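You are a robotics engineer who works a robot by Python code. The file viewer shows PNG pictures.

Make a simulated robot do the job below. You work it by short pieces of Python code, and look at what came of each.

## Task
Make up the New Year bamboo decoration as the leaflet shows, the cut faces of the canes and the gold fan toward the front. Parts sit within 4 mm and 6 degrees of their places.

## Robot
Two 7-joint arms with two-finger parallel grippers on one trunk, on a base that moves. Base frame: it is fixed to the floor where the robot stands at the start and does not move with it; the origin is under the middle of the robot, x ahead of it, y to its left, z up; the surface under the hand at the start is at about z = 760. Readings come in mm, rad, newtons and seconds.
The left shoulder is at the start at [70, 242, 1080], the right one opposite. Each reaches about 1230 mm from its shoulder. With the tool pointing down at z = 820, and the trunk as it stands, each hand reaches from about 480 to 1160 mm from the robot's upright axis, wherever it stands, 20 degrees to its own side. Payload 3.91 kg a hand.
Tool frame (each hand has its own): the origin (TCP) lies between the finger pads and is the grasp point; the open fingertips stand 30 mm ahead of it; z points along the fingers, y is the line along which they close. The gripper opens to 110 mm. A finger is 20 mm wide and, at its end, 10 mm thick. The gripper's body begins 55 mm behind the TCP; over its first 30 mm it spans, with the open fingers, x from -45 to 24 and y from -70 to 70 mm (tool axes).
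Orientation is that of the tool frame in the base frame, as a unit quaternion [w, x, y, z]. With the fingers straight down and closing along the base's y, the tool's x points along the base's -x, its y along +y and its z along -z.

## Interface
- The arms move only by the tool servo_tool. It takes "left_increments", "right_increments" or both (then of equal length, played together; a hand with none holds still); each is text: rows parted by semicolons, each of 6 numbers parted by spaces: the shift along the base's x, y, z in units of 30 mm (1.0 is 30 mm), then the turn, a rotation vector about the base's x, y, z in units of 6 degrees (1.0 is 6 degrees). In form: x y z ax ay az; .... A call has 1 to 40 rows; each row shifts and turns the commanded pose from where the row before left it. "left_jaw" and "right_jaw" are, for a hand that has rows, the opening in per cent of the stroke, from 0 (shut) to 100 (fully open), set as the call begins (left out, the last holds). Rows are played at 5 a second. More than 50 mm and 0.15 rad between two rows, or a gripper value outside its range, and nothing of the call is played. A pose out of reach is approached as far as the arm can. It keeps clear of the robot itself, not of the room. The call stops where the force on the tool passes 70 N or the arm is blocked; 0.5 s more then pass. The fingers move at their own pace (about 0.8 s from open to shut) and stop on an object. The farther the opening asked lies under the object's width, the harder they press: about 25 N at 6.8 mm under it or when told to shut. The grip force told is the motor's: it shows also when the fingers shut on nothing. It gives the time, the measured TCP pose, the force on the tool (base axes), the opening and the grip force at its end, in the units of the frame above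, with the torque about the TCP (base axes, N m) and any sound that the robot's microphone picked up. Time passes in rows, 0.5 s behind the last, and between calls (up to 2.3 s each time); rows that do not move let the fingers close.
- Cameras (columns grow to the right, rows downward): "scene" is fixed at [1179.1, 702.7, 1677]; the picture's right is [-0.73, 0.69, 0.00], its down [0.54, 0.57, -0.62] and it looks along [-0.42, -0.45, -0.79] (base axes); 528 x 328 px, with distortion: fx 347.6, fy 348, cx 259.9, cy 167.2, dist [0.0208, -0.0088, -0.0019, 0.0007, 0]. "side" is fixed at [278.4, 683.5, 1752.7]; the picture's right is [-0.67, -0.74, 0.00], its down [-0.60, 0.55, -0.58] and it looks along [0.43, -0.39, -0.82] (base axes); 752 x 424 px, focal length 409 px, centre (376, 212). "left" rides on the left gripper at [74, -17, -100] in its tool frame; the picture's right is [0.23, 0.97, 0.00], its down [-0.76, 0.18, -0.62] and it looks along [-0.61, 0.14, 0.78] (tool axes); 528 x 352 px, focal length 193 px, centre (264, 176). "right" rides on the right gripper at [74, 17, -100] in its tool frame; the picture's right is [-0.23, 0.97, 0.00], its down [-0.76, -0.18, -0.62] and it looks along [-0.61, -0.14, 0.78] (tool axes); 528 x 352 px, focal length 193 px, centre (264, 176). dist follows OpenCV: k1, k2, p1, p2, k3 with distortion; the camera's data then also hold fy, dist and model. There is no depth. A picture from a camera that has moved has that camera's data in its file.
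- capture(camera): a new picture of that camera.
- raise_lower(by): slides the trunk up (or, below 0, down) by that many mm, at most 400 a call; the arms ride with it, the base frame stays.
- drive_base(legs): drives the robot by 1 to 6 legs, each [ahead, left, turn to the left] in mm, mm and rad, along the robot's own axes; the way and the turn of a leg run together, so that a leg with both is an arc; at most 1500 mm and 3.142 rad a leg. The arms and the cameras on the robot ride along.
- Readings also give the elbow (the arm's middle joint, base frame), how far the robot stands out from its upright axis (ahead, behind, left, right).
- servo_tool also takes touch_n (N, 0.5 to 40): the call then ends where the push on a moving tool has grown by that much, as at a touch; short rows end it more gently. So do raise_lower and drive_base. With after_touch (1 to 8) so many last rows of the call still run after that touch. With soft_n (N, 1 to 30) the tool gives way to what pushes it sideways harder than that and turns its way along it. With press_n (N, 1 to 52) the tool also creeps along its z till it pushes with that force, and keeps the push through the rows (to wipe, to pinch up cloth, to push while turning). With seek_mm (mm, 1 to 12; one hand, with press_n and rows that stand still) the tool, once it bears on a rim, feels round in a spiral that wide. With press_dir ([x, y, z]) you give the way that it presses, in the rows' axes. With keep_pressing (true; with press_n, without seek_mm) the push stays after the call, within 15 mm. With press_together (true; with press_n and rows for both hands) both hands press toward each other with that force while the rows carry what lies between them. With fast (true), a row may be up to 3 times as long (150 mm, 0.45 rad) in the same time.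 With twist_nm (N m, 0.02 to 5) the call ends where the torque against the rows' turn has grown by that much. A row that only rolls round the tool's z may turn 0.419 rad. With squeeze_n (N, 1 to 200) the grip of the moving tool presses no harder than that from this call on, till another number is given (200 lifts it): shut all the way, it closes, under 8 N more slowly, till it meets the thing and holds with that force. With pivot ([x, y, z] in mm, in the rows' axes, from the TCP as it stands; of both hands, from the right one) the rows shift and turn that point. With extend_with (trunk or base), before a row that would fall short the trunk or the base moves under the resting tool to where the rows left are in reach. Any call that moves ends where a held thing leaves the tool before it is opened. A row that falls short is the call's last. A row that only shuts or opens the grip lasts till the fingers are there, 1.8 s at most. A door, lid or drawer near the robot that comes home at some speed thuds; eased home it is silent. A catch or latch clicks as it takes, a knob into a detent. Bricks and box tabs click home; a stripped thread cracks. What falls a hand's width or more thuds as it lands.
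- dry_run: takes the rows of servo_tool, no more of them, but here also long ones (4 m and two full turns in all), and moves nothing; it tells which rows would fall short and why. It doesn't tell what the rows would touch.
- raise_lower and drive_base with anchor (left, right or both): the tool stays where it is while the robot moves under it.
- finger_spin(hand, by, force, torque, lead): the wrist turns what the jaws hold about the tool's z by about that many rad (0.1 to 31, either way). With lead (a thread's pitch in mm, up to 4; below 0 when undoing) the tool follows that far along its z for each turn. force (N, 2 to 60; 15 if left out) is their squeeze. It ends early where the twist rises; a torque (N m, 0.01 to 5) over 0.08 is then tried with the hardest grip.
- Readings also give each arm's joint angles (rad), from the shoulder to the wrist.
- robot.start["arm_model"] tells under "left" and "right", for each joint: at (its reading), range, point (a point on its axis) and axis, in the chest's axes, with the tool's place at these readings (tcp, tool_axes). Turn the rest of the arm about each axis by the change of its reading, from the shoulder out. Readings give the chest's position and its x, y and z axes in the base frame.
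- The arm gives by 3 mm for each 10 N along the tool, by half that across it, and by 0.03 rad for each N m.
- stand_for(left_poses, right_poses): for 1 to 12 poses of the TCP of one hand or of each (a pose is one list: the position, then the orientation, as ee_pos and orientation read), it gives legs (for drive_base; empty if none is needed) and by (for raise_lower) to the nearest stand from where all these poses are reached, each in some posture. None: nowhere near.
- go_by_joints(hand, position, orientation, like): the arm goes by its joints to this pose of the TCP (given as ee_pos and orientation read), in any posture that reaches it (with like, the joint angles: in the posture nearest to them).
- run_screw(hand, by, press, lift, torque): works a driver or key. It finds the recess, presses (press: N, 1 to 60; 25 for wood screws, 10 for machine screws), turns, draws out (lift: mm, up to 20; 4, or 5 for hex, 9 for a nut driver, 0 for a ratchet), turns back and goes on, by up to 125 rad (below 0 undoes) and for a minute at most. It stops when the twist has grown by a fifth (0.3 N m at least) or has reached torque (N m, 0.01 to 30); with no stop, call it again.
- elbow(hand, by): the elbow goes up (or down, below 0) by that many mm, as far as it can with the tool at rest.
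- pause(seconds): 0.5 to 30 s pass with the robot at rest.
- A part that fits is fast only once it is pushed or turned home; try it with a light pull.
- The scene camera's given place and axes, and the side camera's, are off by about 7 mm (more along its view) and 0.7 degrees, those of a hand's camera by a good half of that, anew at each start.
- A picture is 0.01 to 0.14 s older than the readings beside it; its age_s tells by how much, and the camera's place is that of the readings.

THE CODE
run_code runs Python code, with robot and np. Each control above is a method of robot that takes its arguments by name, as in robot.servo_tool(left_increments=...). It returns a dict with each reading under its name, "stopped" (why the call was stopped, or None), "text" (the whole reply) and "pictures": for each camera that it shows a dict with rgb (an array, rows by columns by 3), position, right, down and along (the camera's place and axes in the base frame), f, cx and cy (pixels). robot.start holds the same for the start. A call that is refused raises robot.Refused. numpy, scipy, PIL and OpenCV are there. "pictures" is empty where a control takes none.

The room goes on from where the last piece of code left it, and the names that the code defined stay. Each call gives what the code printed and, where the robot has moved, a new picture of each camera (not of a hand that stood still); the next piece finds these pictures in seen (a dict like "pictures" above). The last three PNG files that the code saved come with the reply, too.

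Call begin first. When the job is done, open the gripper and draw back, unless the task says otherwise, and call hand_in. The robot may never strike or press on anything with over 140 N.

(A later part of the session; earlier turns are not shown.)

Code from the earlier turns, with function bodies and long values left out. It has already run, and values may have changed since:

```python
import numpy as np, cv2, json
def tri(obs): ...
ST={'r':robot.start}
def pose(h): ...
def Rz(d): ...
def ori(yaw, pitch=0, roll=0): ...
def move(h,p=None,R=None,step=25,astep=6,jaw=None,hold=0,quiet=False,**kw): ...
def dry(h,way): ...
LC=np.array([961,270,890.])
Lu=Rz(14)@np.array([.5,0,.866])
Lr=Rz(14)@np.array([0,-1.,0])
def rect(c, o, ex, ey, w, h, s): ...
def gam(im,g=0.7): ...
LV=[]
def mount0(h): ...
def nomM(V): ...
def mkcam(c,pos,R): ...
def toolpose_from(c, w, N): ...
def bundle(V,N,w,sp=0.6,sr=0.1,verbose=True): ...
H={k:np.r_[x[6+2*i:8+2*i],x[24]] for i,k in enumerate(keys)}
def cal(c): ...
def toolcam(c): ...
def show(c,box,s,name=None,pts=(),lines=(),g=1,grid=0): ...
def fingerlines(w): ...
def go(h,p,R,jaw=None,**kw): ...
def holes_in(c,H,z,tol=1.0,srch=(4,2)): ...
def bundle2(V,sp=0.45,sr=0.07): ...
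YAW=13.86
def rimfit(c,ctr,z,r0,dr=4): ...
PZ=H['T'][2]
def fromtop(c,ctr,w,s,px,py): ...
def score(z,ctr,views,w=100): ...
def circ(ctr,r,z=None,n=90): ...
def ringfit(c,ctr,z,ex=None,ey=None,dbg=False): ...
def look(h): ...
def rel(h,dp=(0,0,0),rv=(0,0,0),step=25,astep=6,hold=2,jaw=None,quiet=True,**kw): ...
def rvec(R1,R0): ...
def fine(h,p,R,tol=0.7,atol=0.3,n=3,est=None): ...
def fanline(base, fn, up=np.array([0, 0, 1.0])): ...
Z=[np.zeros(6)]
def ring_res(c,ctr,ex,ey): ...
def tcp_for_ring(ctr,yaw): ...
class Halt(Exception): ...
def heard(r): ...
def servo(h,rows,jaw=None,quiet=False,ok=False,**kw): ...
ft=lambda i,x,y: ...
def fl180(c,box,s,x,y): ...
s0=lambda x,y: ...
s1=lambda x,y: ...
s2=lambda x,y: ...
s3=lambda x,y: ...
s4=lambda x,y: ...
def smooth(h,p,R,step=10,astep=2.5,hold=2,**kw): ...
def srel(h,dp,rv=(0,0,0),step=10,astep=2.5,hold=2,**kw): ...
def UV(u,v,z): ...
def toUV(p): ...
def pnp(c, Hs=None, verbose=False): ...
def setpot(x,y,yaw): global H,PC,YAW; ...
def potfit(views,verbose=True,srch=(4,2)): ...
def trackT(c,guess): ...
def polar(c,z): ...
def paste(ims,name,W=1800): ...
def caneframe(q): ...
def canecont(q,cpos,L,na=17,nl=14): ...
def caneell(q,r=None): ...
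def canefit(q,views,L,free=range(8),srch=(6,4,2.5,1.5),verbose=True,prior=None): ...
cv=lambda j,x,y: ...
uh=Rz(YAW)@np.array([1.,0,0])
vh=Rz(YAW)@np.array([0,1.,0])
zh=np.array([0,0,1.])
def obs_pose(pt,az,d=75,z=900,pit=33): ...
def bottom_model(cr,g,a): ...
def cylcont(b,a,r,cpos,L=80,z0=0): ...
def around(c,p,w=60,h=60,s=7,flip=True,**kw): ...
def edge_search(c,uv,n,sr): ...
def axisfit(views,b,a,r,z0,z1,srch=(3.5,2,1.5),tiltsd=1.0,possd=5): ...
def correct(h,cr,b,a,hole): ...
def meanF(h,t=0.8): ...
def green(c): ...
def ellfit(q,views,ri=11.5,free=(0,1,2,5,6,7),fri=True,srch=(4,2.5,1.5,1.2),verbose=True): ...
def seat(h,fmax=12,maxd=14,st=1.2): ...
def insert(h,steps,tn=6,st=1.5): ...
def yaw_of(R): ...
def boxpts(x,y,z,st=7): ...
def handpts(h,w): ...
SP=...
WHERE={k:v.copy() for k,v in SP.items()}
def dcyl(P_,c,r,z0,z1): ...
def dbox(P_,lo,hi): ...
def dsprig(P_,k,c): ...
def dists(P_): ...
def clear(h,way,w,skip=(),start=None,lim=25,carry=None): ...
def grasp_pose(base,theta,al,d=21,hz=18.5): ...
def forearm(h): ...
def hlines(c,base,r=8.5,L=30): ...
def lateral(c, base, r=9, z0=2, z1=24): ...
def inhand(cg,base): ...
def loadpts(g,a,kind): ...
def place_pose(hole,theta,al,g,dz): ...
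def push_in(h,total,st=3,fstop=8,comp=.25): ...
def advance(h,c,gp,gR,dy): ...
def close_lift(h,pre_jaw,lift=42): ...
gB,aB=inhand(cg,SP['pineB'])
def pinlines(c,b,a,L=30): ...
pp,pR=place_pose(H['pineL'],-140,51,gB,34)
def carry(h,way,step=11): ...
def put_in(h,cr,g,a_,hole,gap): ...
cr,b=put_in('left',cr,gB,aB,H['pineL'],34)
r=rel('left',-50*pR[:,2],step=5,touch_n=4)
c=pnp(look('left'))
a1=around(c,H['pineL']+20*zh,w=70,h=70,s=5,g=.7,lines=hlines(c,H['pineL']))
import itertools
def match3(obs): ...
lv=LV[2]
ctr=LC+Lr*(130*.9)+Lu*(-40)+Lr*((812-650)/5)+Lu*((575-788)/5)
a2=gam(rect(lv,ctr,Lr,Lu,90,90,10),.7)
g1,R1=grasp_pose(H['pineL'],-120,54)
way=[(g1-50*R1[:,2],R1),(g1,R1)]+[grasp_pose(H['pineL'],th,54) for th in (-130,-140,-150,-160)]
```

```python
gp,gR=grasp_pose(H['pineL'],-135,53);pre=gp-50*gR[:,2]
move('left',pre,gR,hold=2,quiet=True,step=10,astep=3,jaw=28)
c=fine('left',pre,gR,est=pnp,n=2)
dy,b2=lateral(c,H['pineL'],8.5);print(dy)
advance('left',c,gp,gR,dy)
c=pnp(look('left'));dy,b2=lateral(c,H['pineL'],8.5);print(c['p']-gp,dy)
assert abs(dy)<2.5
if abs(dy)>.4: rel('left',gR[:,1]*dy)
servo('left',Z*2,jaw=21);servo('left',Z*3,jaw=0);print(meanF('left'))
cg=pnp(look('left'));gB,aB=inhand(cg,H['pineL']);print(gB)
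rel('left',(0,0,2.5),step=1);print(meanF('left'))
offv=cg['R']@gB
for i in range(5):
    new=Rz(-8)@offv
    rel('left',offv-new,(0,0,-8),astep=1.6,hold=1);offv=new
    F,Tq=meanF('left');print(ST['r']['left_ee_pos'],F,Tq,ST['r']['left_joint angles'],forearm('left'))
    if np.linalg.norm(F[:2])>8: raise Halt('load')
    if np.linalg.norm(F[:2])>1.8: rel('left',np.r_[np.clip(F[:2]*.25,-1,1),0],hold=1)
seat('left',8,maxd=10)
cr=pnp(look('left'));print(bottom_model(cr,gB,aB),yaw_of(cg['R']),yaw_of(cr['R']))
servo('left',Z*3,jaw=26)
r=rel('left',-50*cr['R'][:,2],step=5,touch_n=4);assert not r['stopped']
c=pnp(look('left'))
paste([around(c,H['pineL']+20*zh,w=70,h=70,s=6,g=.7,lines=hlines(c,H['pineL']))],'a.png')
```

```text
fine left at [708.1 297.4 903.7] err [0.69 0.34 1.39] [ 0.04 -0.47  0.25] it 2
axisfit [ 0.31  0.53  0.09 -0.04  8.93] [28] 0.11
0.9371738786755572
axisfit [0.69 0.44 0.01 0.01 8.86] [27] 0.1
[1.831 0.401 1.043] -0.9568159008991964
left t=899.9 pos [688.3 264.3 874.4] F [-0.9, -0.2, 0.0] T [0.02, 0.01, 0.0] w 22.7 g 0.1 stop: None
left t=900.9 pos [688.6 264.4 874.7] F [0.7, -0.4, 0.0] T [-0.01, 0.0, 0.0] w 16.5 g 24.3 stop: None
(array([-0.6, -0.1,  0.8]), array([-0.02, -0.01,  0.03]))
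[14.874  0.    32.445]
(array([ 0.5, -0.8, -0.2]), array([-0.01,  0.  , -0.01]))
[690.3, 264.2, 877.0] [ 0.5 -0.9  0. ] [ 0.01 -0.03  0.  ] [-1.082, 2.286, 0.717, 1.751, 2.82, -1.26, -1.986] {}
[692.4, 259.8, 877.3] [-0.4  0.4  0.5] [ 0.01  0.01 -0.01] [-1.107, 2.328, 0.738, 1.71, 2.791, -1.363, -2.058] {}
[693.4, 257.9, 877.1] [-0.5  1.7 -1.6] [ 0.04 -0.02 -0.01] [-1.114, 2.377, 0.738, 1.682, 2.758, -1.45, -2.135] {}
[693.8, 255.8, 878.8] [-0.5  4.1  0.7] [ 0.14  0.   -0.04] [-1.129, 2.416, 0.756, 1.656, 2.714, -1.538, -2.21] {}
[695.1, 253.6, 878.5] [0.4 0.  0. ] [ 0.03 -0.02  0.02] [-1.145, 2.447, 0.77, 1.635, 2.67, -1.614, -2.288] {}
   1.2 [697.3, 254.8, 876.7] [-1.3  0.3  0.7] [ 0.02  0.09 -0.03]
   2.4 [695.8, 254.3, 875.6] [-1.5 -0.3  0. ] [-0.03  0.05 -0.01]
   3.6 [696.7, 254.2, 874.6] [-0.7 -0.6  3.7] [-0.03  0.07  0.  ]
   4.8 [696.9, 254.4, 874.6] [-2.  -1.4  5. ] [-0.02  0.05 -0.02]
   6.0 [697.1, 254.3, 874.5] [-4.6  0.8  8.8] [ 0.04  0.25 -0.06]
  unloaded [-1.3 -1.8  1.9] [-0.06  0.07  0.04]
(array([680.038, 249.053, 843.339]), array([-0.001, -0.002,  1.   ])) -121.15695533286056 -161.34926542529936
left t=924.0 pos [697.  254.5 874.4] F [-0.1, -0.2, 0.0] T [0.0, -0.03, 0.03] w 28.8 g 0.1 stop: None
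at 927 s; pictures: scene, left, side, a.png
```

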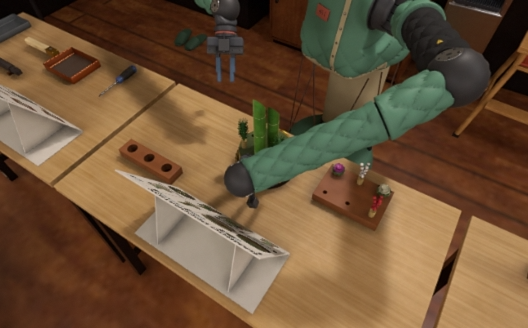

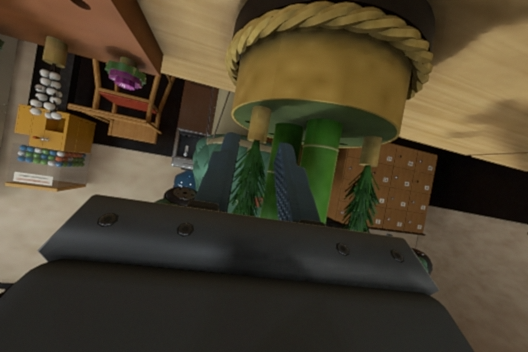

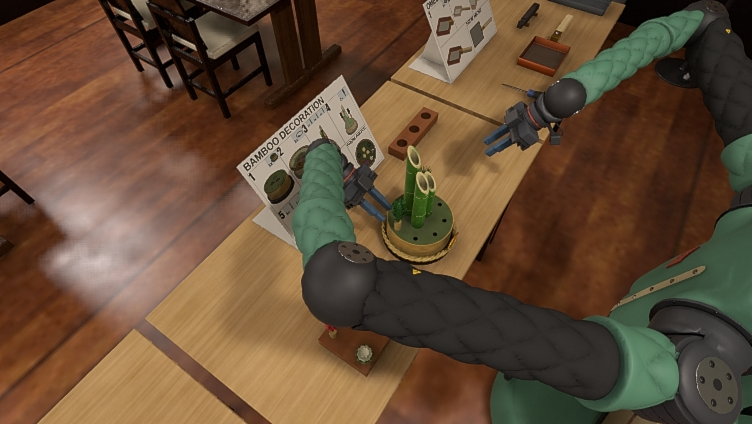

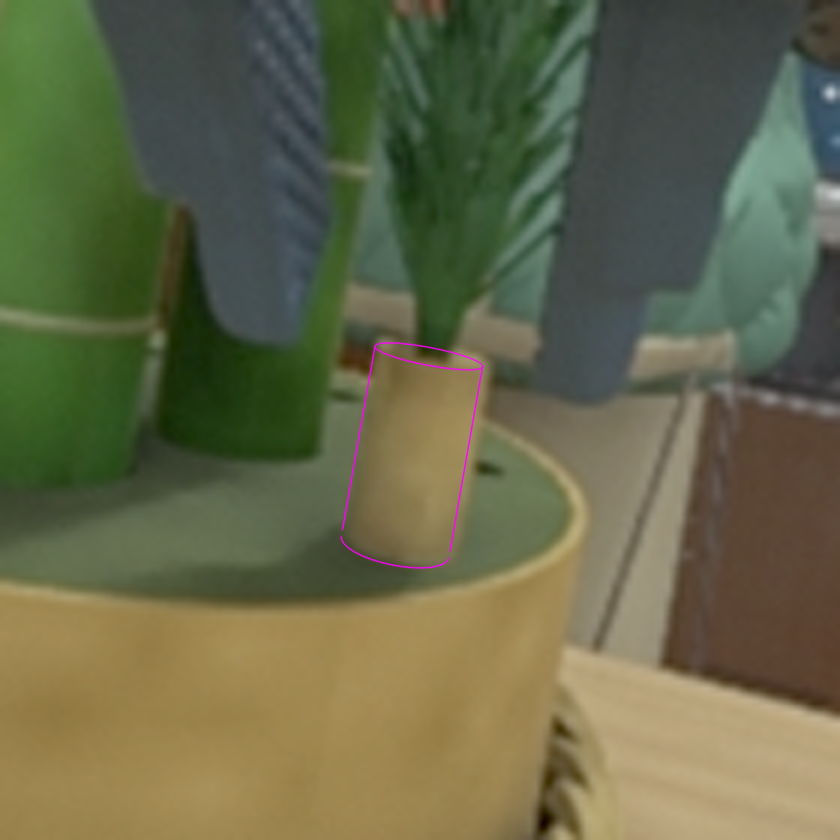

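```python
SP['berry']=np.array([588.7,548.4,790.7]);SP['plum']=np.array([519.3,453.8,790.7])
for k in ('berry','plum'):WHERE[k]=SP[k].copy()
for th in (-45,-60,-75):
    print('berry',th,clear('left',[grasp_pose(SP['berry'],th,51)],34,skip=[('finger','berry'),('finger','rack')]),clear('left',[grasp_pose(H['berry'],th,51)],28,skip=[('finger','pot'),'berry']))
for th in (20,30,45,55):
    print('plum',th,clear('right',[grasp_pose(SP['plum'],th,51)],34,skip=[('finger','plum'),('finger','rack')]),clear('right',[grasp_pose(H['plum'],th,51)],28,skip=[('finger','pot'),'plum']))
```

```text
berry -45 {('body', 'berry'): 12.8, ('body', 'wcab'): 12.8, ('finger', 'wcab'): 16.6} {('finger', 'caneM'): 15.5, ('finger', 'pineB'): 22.4}
berry -60 {('body', 'berry'): 12.8, ('body', 'wcab'): 15.3, ('finger', 'wcab'): 24.9} {('finger', 'pineB'): 19.2, ('finger', 'caneM'): 19.5}
berry -75 {('body', 'berry'): 12.8} {('finger', 'pineB'): 14.5, ('finger', 'caneM'): 18.5, ('cam', 'pcab'): 23.6}
plum 20 {('body', 'plum'): 12.8, ('finger', 'pcab'): 16.6, ('finger', 'wcab'): 23.2} {('finger', 'caneS'): 6.5}
plum 30 {('finger', 'pcab'): 11.2, ('body', 'plum'): 12.8, ('body', 'pcab'): 19.9, ('finger', 'wcab'): 23.1} {('finger', 'caneS'): 9.7}
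plum 45 {('finger', 'pcab'): 4.2, ('body', 'plum'): 12.8, ('body', 'pcab'): 12.8} {('finger', 'caneS'): 15.4, ('finger', 'pineA'): 22.4}
plum 55 {('finger', 'pcab'): 3.6, ('body', 'plum'): 12.8, ('body', 'pcab'): 12.8} {('finger', 'caneS'): 18.0, ('finger', 'pineA'): 20.2}
at 927 s; pictures: none, as the robot has not moved
```

```python
p0,R0=pose('left')
wl=[(p0+40*uh+40*vh+70*zh,ori(-150,40)),(np.array([720,560,1050.]),ori(-80,15))]
print(clear('left',wl,28,start=(p0,R0)))
for p,R in wl: move('left',p,R,hold=1,quiet=True,step=18,astep=4)
TH=28
gp,gR=grasp_pose(SP['plum'],TH,52,hz=17.5);pre=gp-50*gR[:,2]
wayin=[(UV(520,-60,1000),ori(42,45)),(UV(520,240,960),gR),(pre+[0,0,30],gR),(pre,gR)]
pp,pR=grasp_pose(H['plum'],TH,52)
cl=clear('right',wayin,36,start=pose('right'));print(cl)
dry('right',wayin+[(gp,gR),(gp+[0,0,100],gR),(UV(540,100,930),gR),(UV(540,-90,930),gR),(pp+[0,0,35],gR),(pp,gR)])
```

```text
{('finger', 'pineB'): 7.2}
{('finger', 'plum'): 13.7, ('finger', 'pcab'): 16.1}
every row is in reach
at 934 s; pictures: scene, left, side
```

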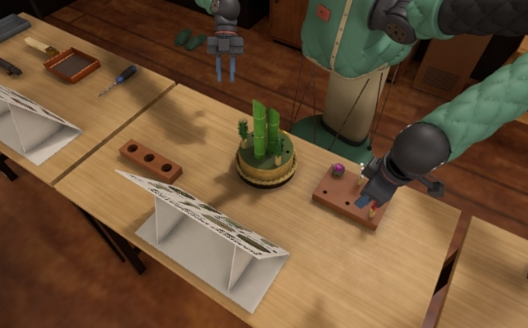

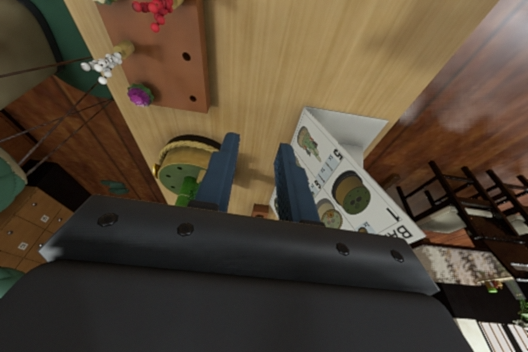

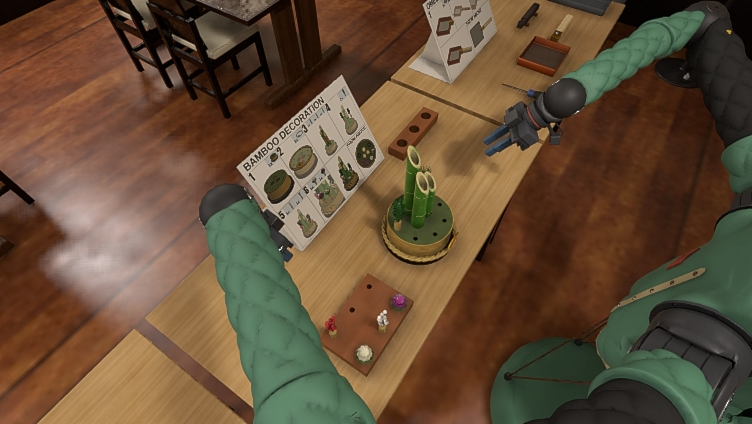

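```python
for p,R in wayin:
    move('right',p,R,jaw=31,hold=2,quiet=True,step=18,astep=4);print(ST['r']['right_ee_pos'],ST['r']['right_elbow'],ST['r']['right_joint angles'],forearm('right'))
c=fine('right',pre,gR,n=2)
dy,b2=lateral(c,SP['plum'],8.5,2,22);print('dy',dy,b2)
paste([around(c,SP['plum']+[0,0,25],w=100,h=60,g=.7,lines=hlines(c,b2,L=26))],'a.png')
```

```text
[520.1, 67.7, 1000.4] [533.1, -511.4, 1169.4] [1.775, 0.585, -1.595, 2.48, -2.162, 1.22, -1.815] {}
[445.5, 356.6, 960.0] [601.7, -159.6, 1149.2] [1.7, -0.084, -1.642, 2.162, -2.435, 1.435, -1.499] {}
[477.0, 418.0, 881.0] [598.8, -117.9, 1101.9] [1.621, -0.168, -1.756, 1.991, -2.55, 1.339, -1.497] {}
[476.6, 415.7, 851.7] [596.6, -118.0, 1084.5] [1.595, -0.168, -1.787, 1.984, -2.578, 1.33, -1.489] {}
fine right at [477.9 416.9 851.8] err [-0.28 -0.4   0.11] [-0.14  0.11  0.08] it 2
axisfit [ 1.14 -0.56 -0.03  0.04  7.98] [26] 0.1
dy -1.2412099036774948 [520.443 453.235 790.7  ]
at 946 s; pictures: scene, right, side, a.png
```

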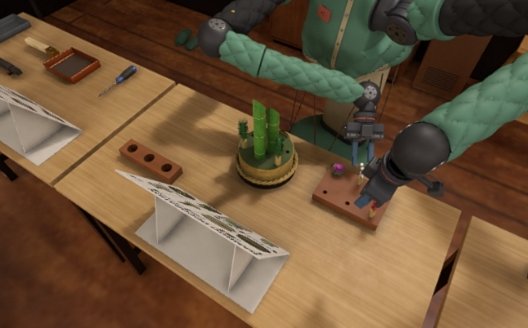

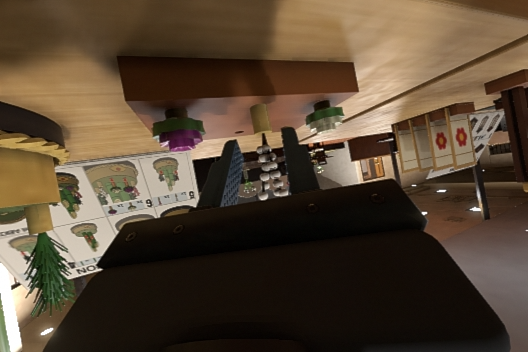

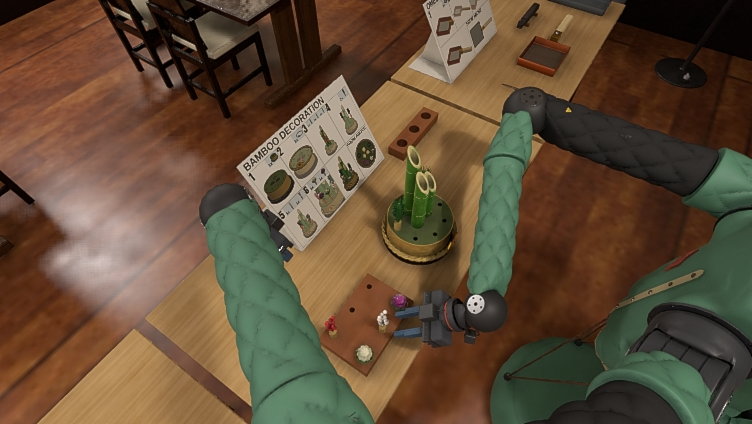

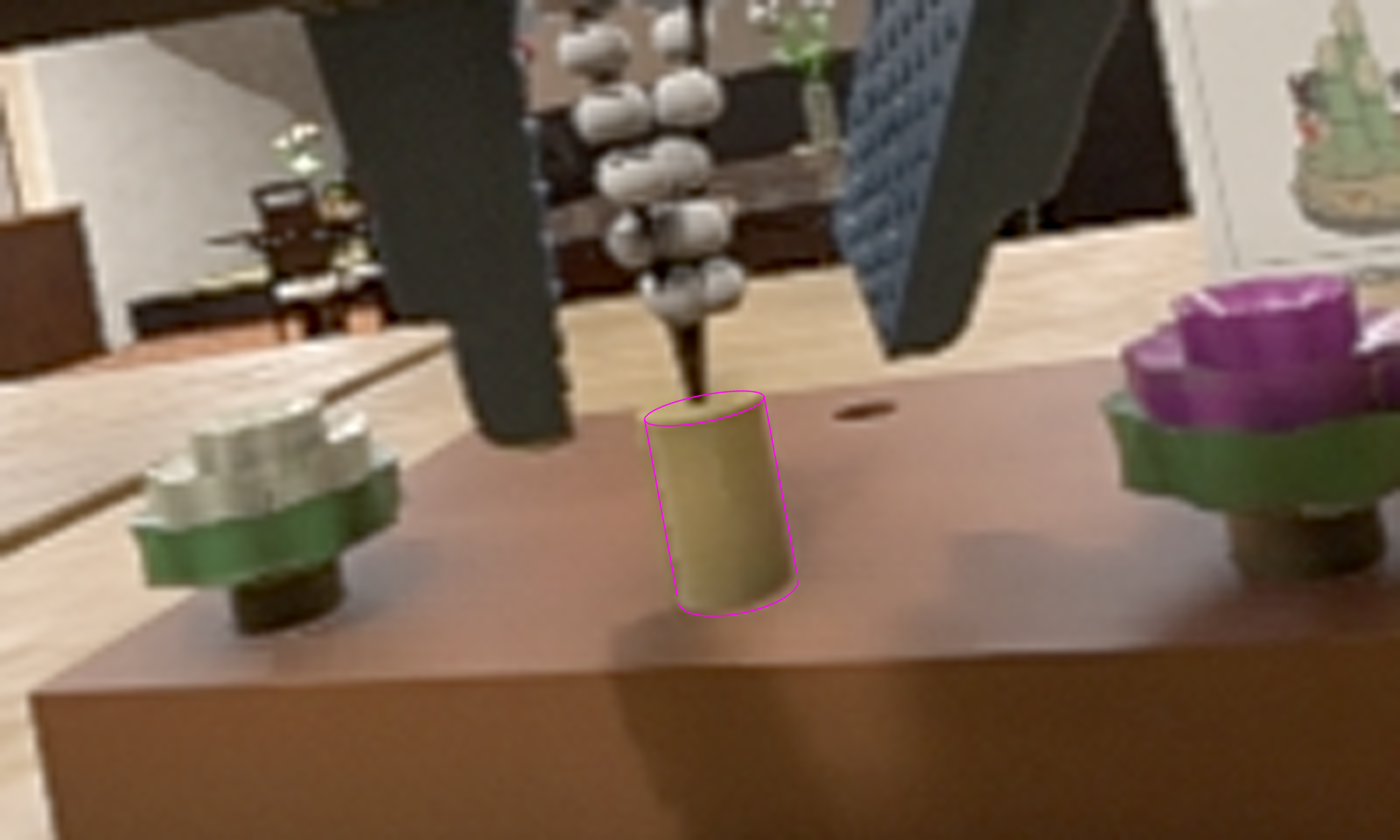

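```python
cP=c
advance('right',c,gp,gR,dy)
c=look('right');print(c['p']-gp,rvec(c['R'],gR));dy,b2=lateral(c,SP['plum'],8,2,22);print(dy,b2)
assert abs(dy)<2.5
if abs(dy)>.4: rel('right',gR[:,1]*dy)
cg,c=close_lift('right',20)
gP,aP=inhand(cg,SP['plum']);print(gP,aP)
paste([around(cc,cc['p']+21*cc['R'][:,2]-[0,0,10],w=60,h=65,g=.7,lines=pinlines(cc,*bottom_model(cc,gP,aP),L=26)) for cc in (cg,c)],'a.png')
```

```text
[-0.129 -1.454  0.376] [ 0.125 -0.146 -0.056]
axisfit [-0.39 -0.87 -0.02  0.03  8.55] [27] 0.09
0.6278202085285804 [518.914 452.935 790.7  ]
right t=951.9 pos [506.1 442.8 821.1] F [0.4, -0.3, 0.1] T [0.01, -0.01, -0.02] w 21.6 g 0.1 stop: None
right t=953.1 pos [505.9 443.  819.3] F [0.4, 0.9, -0.8] T [0.01, -0.04, 0.04] w 16.8 g 25.2 stop: None
(array([ 0.5, -0.2,  0.4]), array([-0.01, -0.03,  0.01]))
right t=957.8 pos [506.7 443.7 863.4] F [-0.2, 0.7, 0.2] T [0.02, -0.01, -0.02] w 16.8 g 24.5 stop: None
[12.357  0.    31.358] [-0.788  0.001 -0.616]
at 958 s; pictures: scene, right, side, a.png
```

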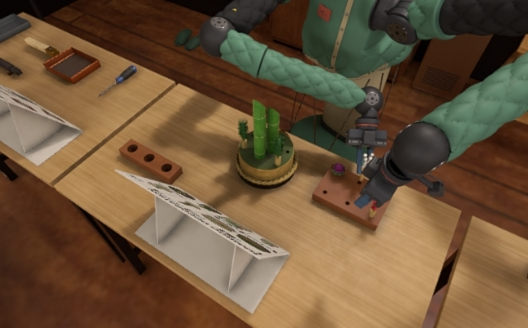

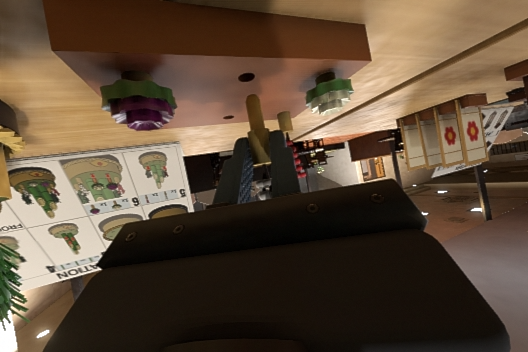

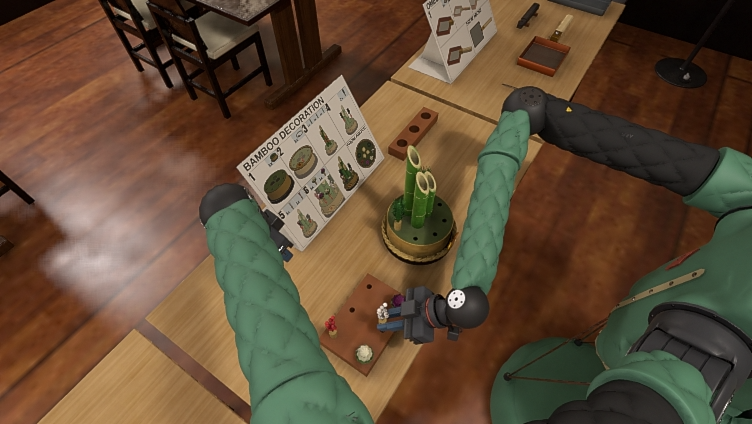

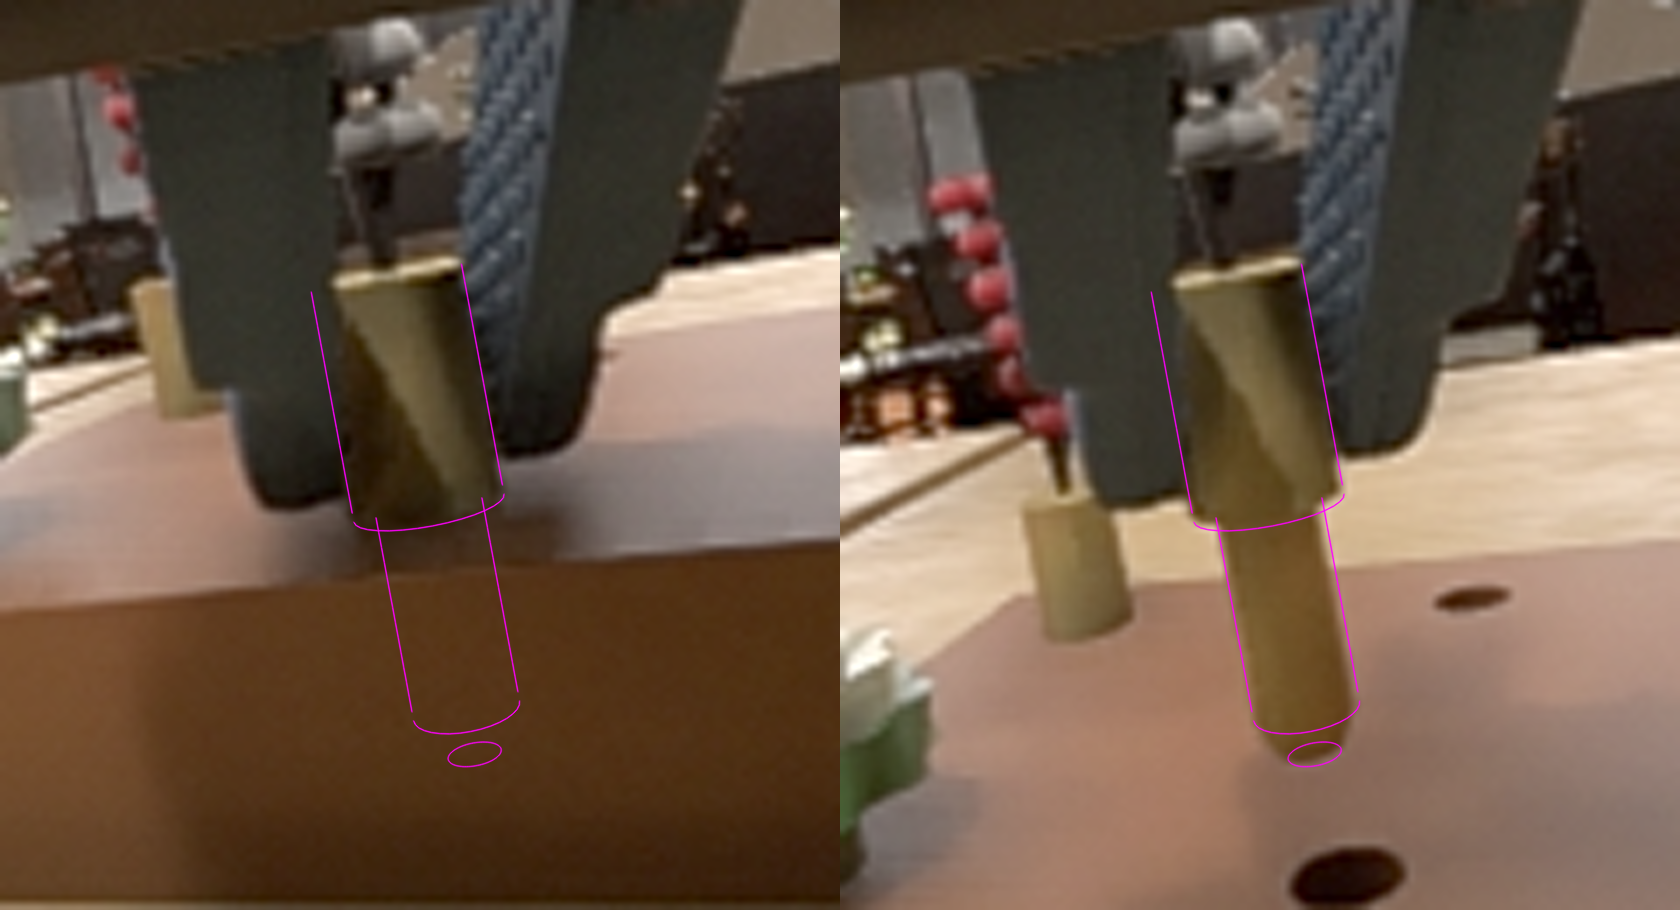

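```python
WHERE['plum']=None
pp,pR=place_pose(H['plum'],TH,52,gP,34);ad=Rz(YAW+TH)@np.array([1.,0,0])
p0=pose('right')[0]
wayc=[(p0+[0,0,55]-20*uh,gR),(UV(555,120,925),gR),(UV(560,-85,925),gR),(pp+[0,0,12]-35*ad,pR),(pp+[0,0,5],pR),(pp,pR)]
cl=clear('right',wayc,17,start=pose('right'),carry=loadpts(gP,aP,'sprig'));print(cl);assert min(cl.values())>3
carry('right',wayc)
cr=fine('right',pp,pR,est=lambda c:pnp(c,verbose=True),n=2)
b,a=bottom_model(cr,gP,aP);print(b,a,H['plum'])
paste([around(cr,b-15*zh,w=60,h=60,g=.7,lines=pinlines(cr,b,a,26)+[circ(H['plum'],5.9)])],'a.png')
```

```text
{('load', 'pot'): 8.0, ('finger', 'caneS'): 11.3, ('load', 'caneS'): 14.1, ('load', 'pineA'): 16.2, ('finger', 'pineA'): 16.6, ('load', 'rack'): 18.6}
[488.1, 438.8, 919.6] 16.8 [1.663, -0.183, -1.702, 1.944, -2.477, 1.323, -1.545] {}
[509.8, 249.0, 924.2] 16.8 [1.698, 0.169, -1.73, 2.279, -2.503, 1.3, -1.543] {}
[563.3, 51.2, 924.0] 16.8 [1.735, 0.641, -1.808, 2.456, -2.517, 1.063, -1.731] {}
[619.1, 76.4, 917.8] 16.8 [1.742, 0.595, -1.815, 2.328, -2.485, 0.988, -1.777] {}
[642.9, 99.8, 912.5] 16.8 [1.728, 0.546, -1.81, 2.258, -2.478, 0.969, -1.791] {}
[643.0, 98.5, 907.1] 16.8 [1.709, 0.546, -1.82, 2.257, -2.508, 0.97, -1.787] {}
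pnp ['plum', 'wcab', 'pcab'] [-1.24 -0.78  0.19  0.01  0.03  0.03] 10.8
pnp ['plum', 'wcab', 'pcab', 'berry'] [-1.57 -1.32 -0.09  0.04  0.02 -0.01] 18.8
pnp ['plum', 'wcab', 'pcab'] [-1.25 -0.27 -0.23  0.02  0.03  0.01] 7.1
fine right at [642.4  98.7 907.1] err [ 0.77  0.29 -0.2 ] [-0.29  0.12 -0.06] it 2
[655.217 110.226 878.122] [-0.003 -0.005  1.   ] [655.936 110.353 843.84 ]
at 977 s; pictures: scene, right, side, a.png
```

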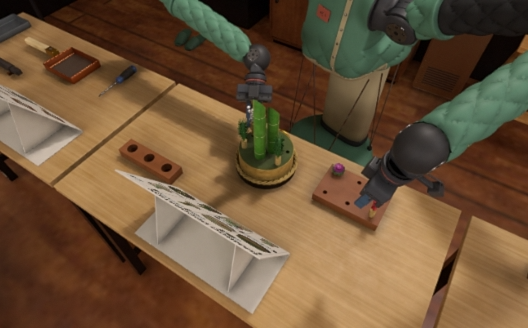

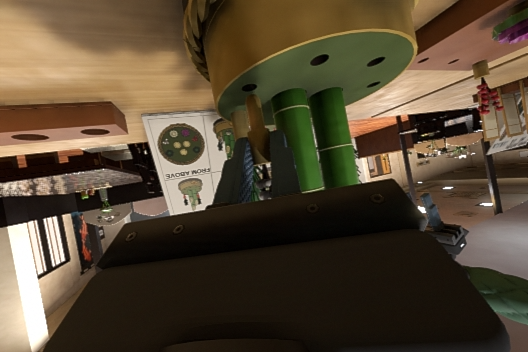

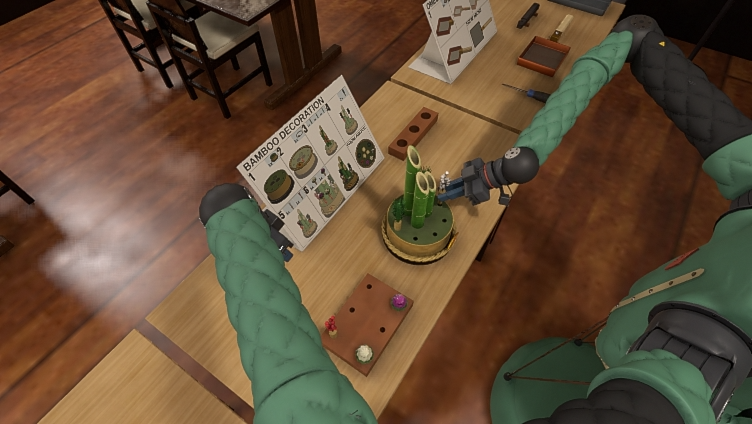

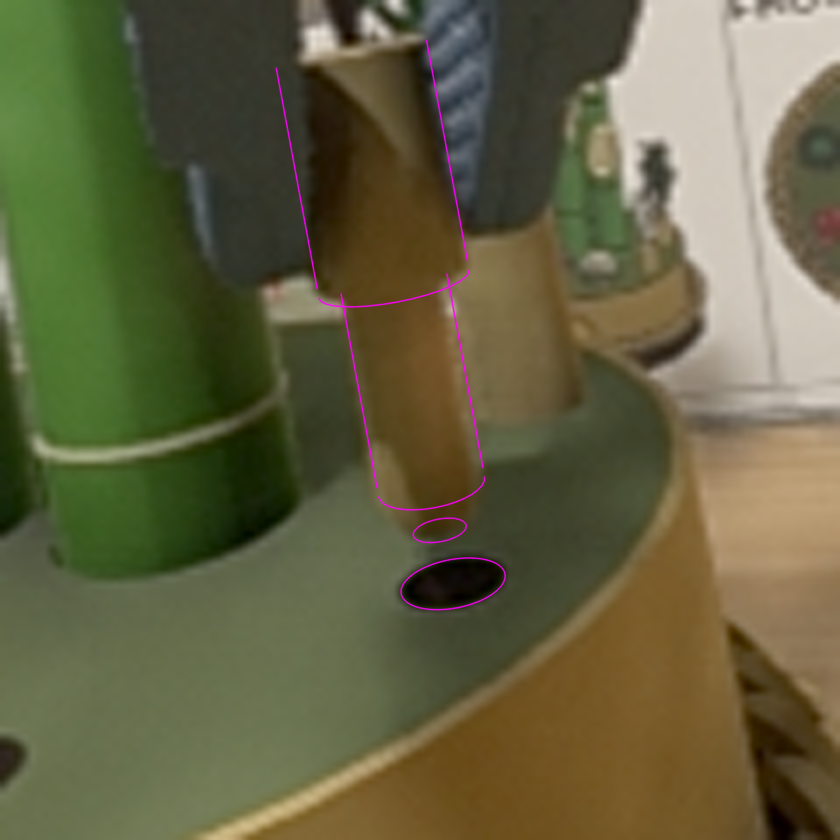

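```python
gP2=gP+cg['R'].T@(0.6*ad)
cr,b=put_in('right',cr,gP2,aP,H['plum'],34)
paste([around(cr,b+5*zh,w=60,h=60,g=.7,lines=[circ(H['plum'],8.5)])],'a.png')
```

```text
correct [ 0.35 -0.13  0.09] [-0.28  0.16  0.  ]
tip error [-0.29 -0.05] base z 878.1
   3.5 [644.9, 98.4, 903.7] [-0.5 -0.7  0.1] [ 0.    0.   -0.01]
   7.0 [644.1, 98.7, 900.3] [-0.4  0.  -0.9] [-0.01 -0.03 -0.01]
   10.5 [643.9, 98.8, 895.8] [-2.5  0.1 -0.5] [0.02 0.08 0.03]
   14.0 [643.8, 99.0, 891.6] [-0.1  0.1 -0.6] [-0.02 -0.02 -0.02]
   17.5 [642.5, 99.3, 889.7] [-0.2  0.   0.6] [ 0.02  0.   -0.06]
   21.0 [642.9, 98.0, 885.2] [1.8 0.6 1. ] [ 0.03 -0.08 -0.02]
   24.5 [643.3, 98.5, 882.1] [ 0.2 -0.6  0.7] [ 0.    0.01 -0.02]
   28.0 [643.1, 98.6, 878.7] [-0.9 -1.  -0.4] [-0.02  0.06  0.01]
   31.5 [642.4, 98.3, 874.4] [-1.7  0.3  0.4] [-0.02  0.03  0.05]
   31.8 [642.4, 98.3, 874.5] [-0.7  0.5 -1. ] [-0.02  0.02  0.04]
   1.2 [643.8, 98.8, 873.0] [-0.8 -0.1  0.3] [0.01 0.03 0.03]
   2.4 [643.7, 98.8, 872.9] [-0.5 -0.6  4. ] [ 0.05 -0.04  0.03]
   3.6 [643.7, 98.8, 872.9] [-0.3 -0.8  6.3] [ 0.04 -0.06  0.01]
   4.8 [643.6, 98.7, 872.9] [-0.7 -1.1  8.9] [ 0.03 -0.09 -0.01]
   6.0 [643.6, 98.7, 872.8] [ 0.1 -0.4 12. ] [ 0.1  -0.07 -0.03]
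  unloaded [-1.2 -0.3  1.4] [0.03 0.   0.  ]
True [655.926 110.29  843.674] [-0.003  0.004  1.   ]
at 1006 s; pictures: scene, right, side, a.png
```

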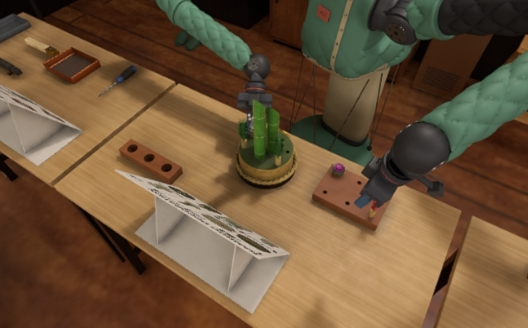

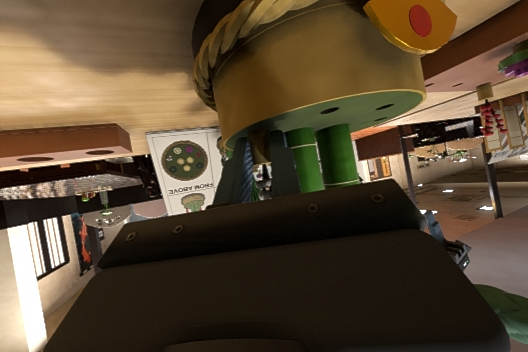

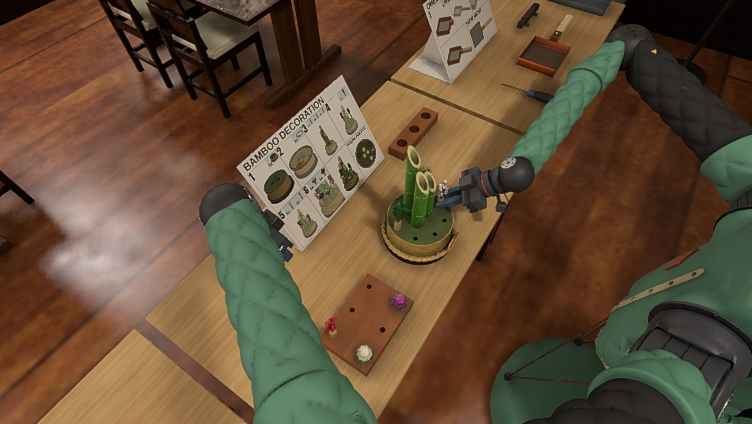

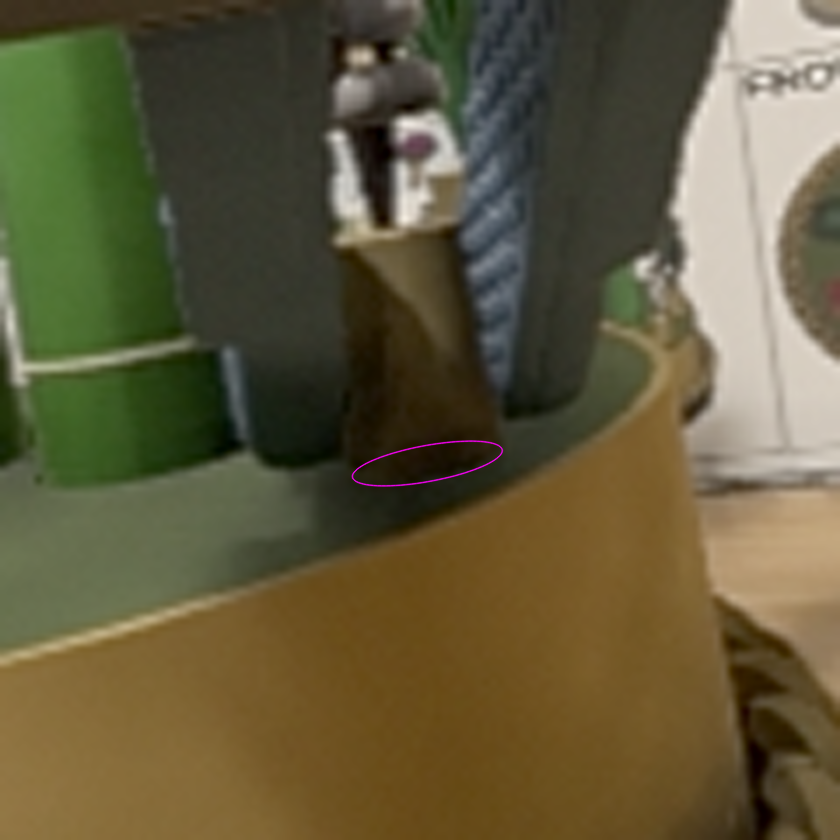

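```python
servo('right',Z*3,jaw=24)
r=rel('right',-50*pR[:,2],step=5,touch_n=4);assert not r['stopped']
WHERE['plum']=H['plum'].copy()
c=pnp(look('right'))
paste([around(c,H['plum']+20*zh,w=70,h=70,s=6,g=.7,lines=hlines(c,H['plum'],L=26))],'a.png')
move('right',UV(560,-200,1000),ori(42,40),hold=2,quiet=True,step=15)
TH=-65
gp,gR=grasp_pose(SP['berry'],TH,52,hz=17.5);pre=gp-50*gR[:,2]
wayin=[(pre+[20,30,130],ori(YAW+TH,35)),(pre+[0,0,30],gR),(pre,gR)]
pp,pR=grasp_pose(H['berry'],TH,52);ad=Rz(YAW+TH)@np.array([1.,0,0])
print(clear('left',wayin,36,start=pose('left')))
dry('left',wayin+[(gp,gR),(gp+[0,0,100],gR),(pp+[0,0,45]-50*ad,gR),(pp+[0,0,35],gR),(pp,gR)])
```

```text
right t=1007.2 pos [644.5  97.6 872.5] F [0.8, 1.2, 0.6] T [0.0, 0.0, -0.02] w 26.2 g 0.1 stop: None
{('finger', 'berry'): 13.1}
every row is in reach
at 1014 s; pictures: scene, right, side, a.png
```

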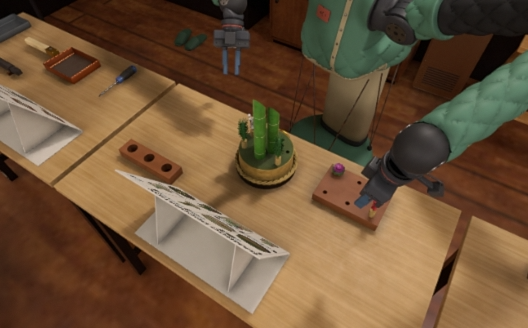

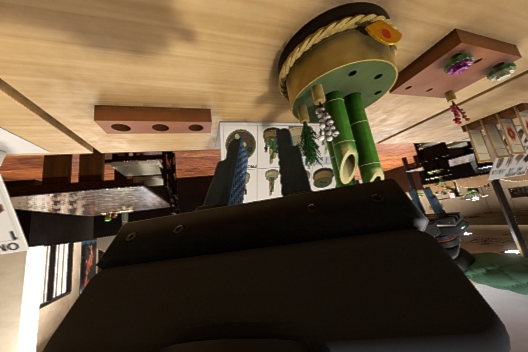

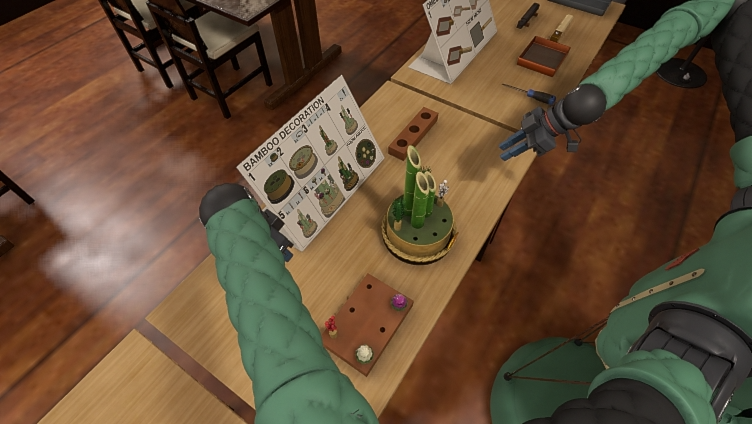

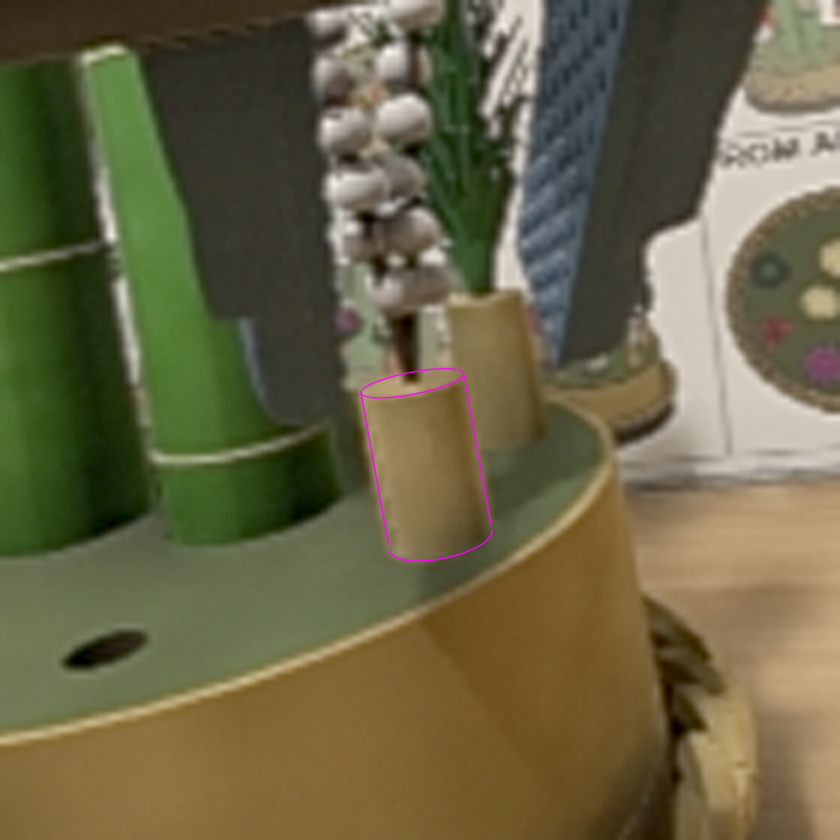

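```python
for p,R in wayin:
    move('left',p,R,jaw=31,hold=2,quiet=True,step=18,astep=4);print(ST['r']['left_ee_pos'],ST['r']['left_elbow'],ST['r']['left_joint angles'],forearm('left'))
c=fine('left',pre,gR,n=2)
dy,b2=lateral(c,SP['berry'],8.5,2,22);print('dy',dy,b2)
paste([around(c,SP['berry']+[0,0,25],w=100,h=60,g=.7,lines=hlines(c,b2,L=26))],'a.png')
```

```text
[574.7, 621.3, 980.7] [13.9, 752.1, 1262.8] [0.454, 1.96, -0.627, 1.983, 2.346, -0.89, -0.956] {}
[553.1, 590.4, 881.1] [-4.5, 767.3, 1196.8] [0.712, 1.887, -1.072, 2.051, 2.625, -0.625, -1.351] {}
[553.0, 592.7, 852.7] [5.9, 771.5, 1182.9] [0.714, 1.857, -1.114, 2.033, 2.628, -0.613, -1.391] {}
fine left at [554.  592.4 852.3] err [-0.4  -0.47 -0.43] [-0.08  0.13 -0.17] it 2
axisfit [ 0.04  0.78 -0.02 -0.03  8.85] [26] 0.2
dy -0.3596113330081072 [588.745 549.182 790.7  ]
at 1023 s; pictures: scene, left, side, a.png
```

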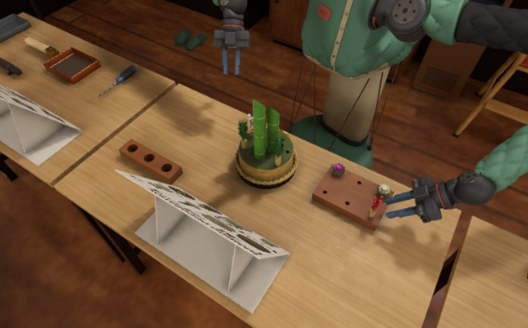

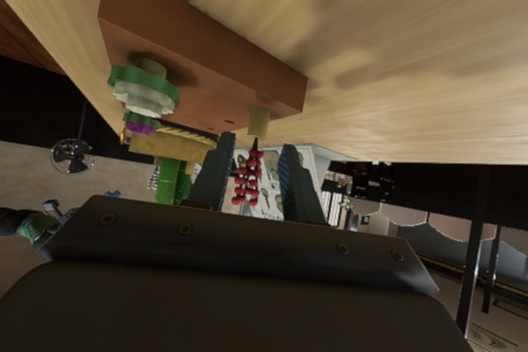

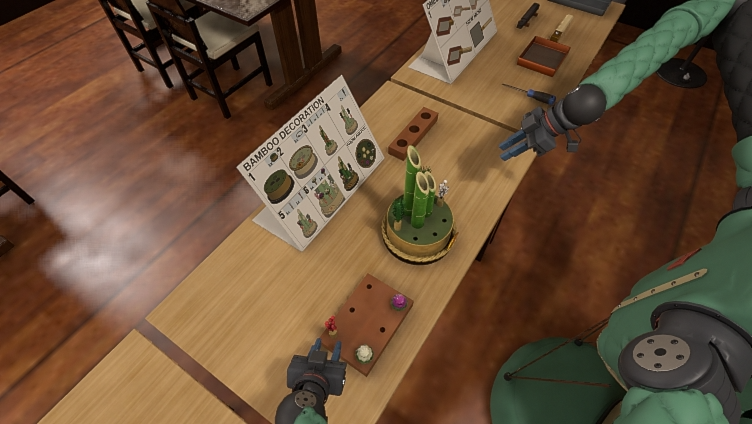

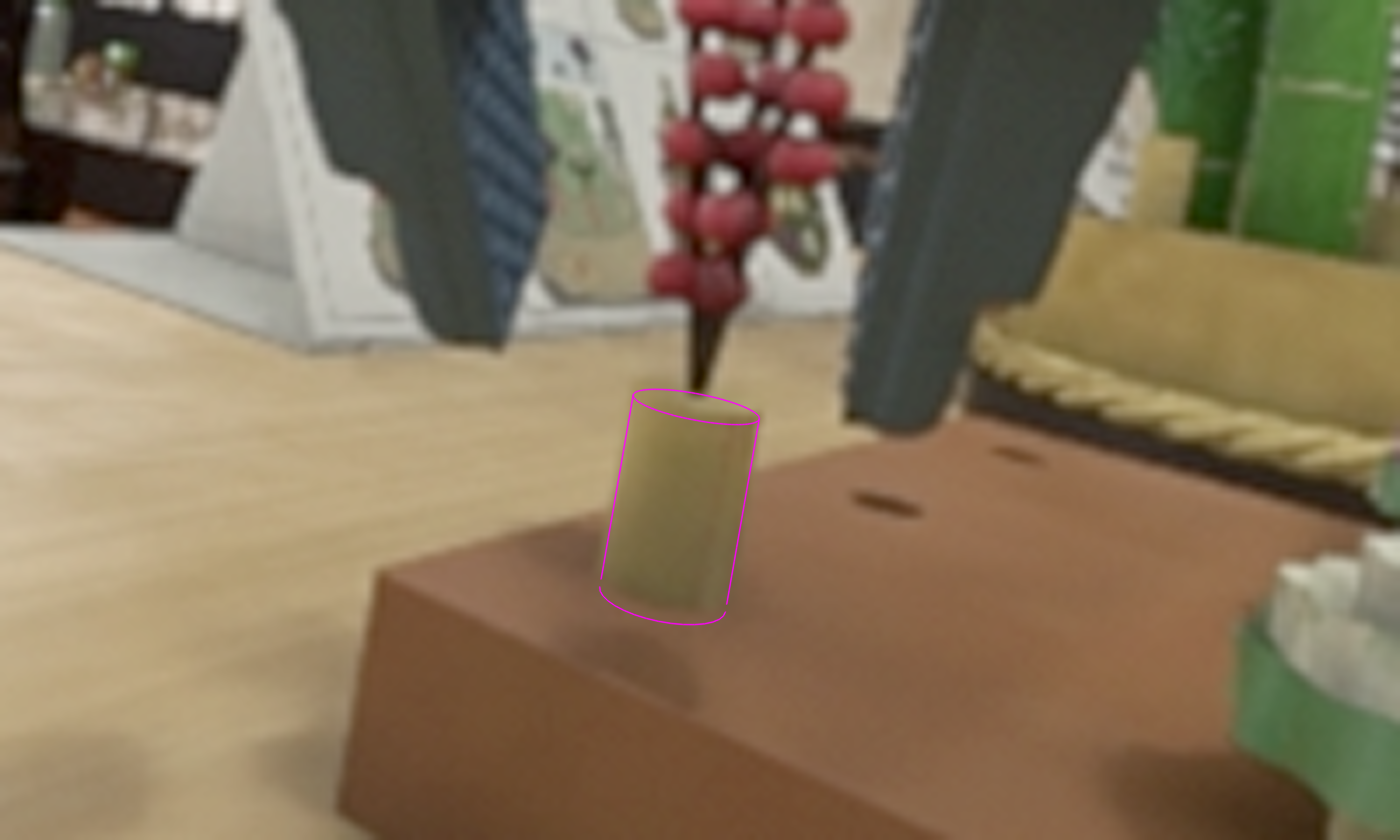

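```python
cBe=c
SP['berry']=np.array([588.7,548.6,791.2]);gp,gR=grasp_pose(SP['berry'],TH,52,hz=17.5)
dry('left',[(gp,gR),(gp+[0,0,100],gR),(pp+[0,0,45]-50*ad,gR),(pp+[0,0,35],gR),(pp,gR)])
advance('left',c,gp,gR,dy)
c=look('left');print(c['p']-gp,rvec(c['R'],gR));dy,b2=lateral(c,SP['berry'],8.5,2,22);print(dy,b2)
assert abs(dy)<2.5
if abs(dy)>.4: rel('left',gR[:,1]*dy)
cg,c=close_lift('left',20)
gE,aE=inhand(cg,SP['berry']);print(gE,aE)
paste([around(cc,cc['p']+21*cc['R'][:,2]-[0,0,10],w=60,h=65,g=.7,lines=pinlines(cc,*bottom_model(cc,gE,aE),L=26)) for cc in (cg,c)],'a.png')
```

```text
every row is in reach
[ 0.076 -0.024  0.431] [-0.069  0.013 -0.241]
axisfit [-0.1   0.37 -0.   -0.    8.65] [28] 0.1
0.19353471376647483 [588.603 548.971 791.2  ]
left t=1028.4 pos [579.5 562.6 822.5] F [0.4, -0.2, 0.1] T [0.0, -0.02, 0.01] w 21.5 g 0.0 stop: None
left t=1029.6 pos [579.6 561.6 821.5] F [-0.2, -0.1, -0.1] T [0.0, 0.0, -0.02] w 16.8 g 25.4 stop: None
(array([-0.4,  0.2, -0.5]), array([-0.01,  0.02,  0.  ]))
left t=1034.3 pos [580.1 562.2 864.9] F [0.9, 0.2, -0.3] T [0.02, -0.02, 0.03] w 16.8 g 24.6 stop: None
[14.034  0.    31.941] [-0.788 -0.004 -0.616]
at 1035 s; pictures: scene, left, side, a.png
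```

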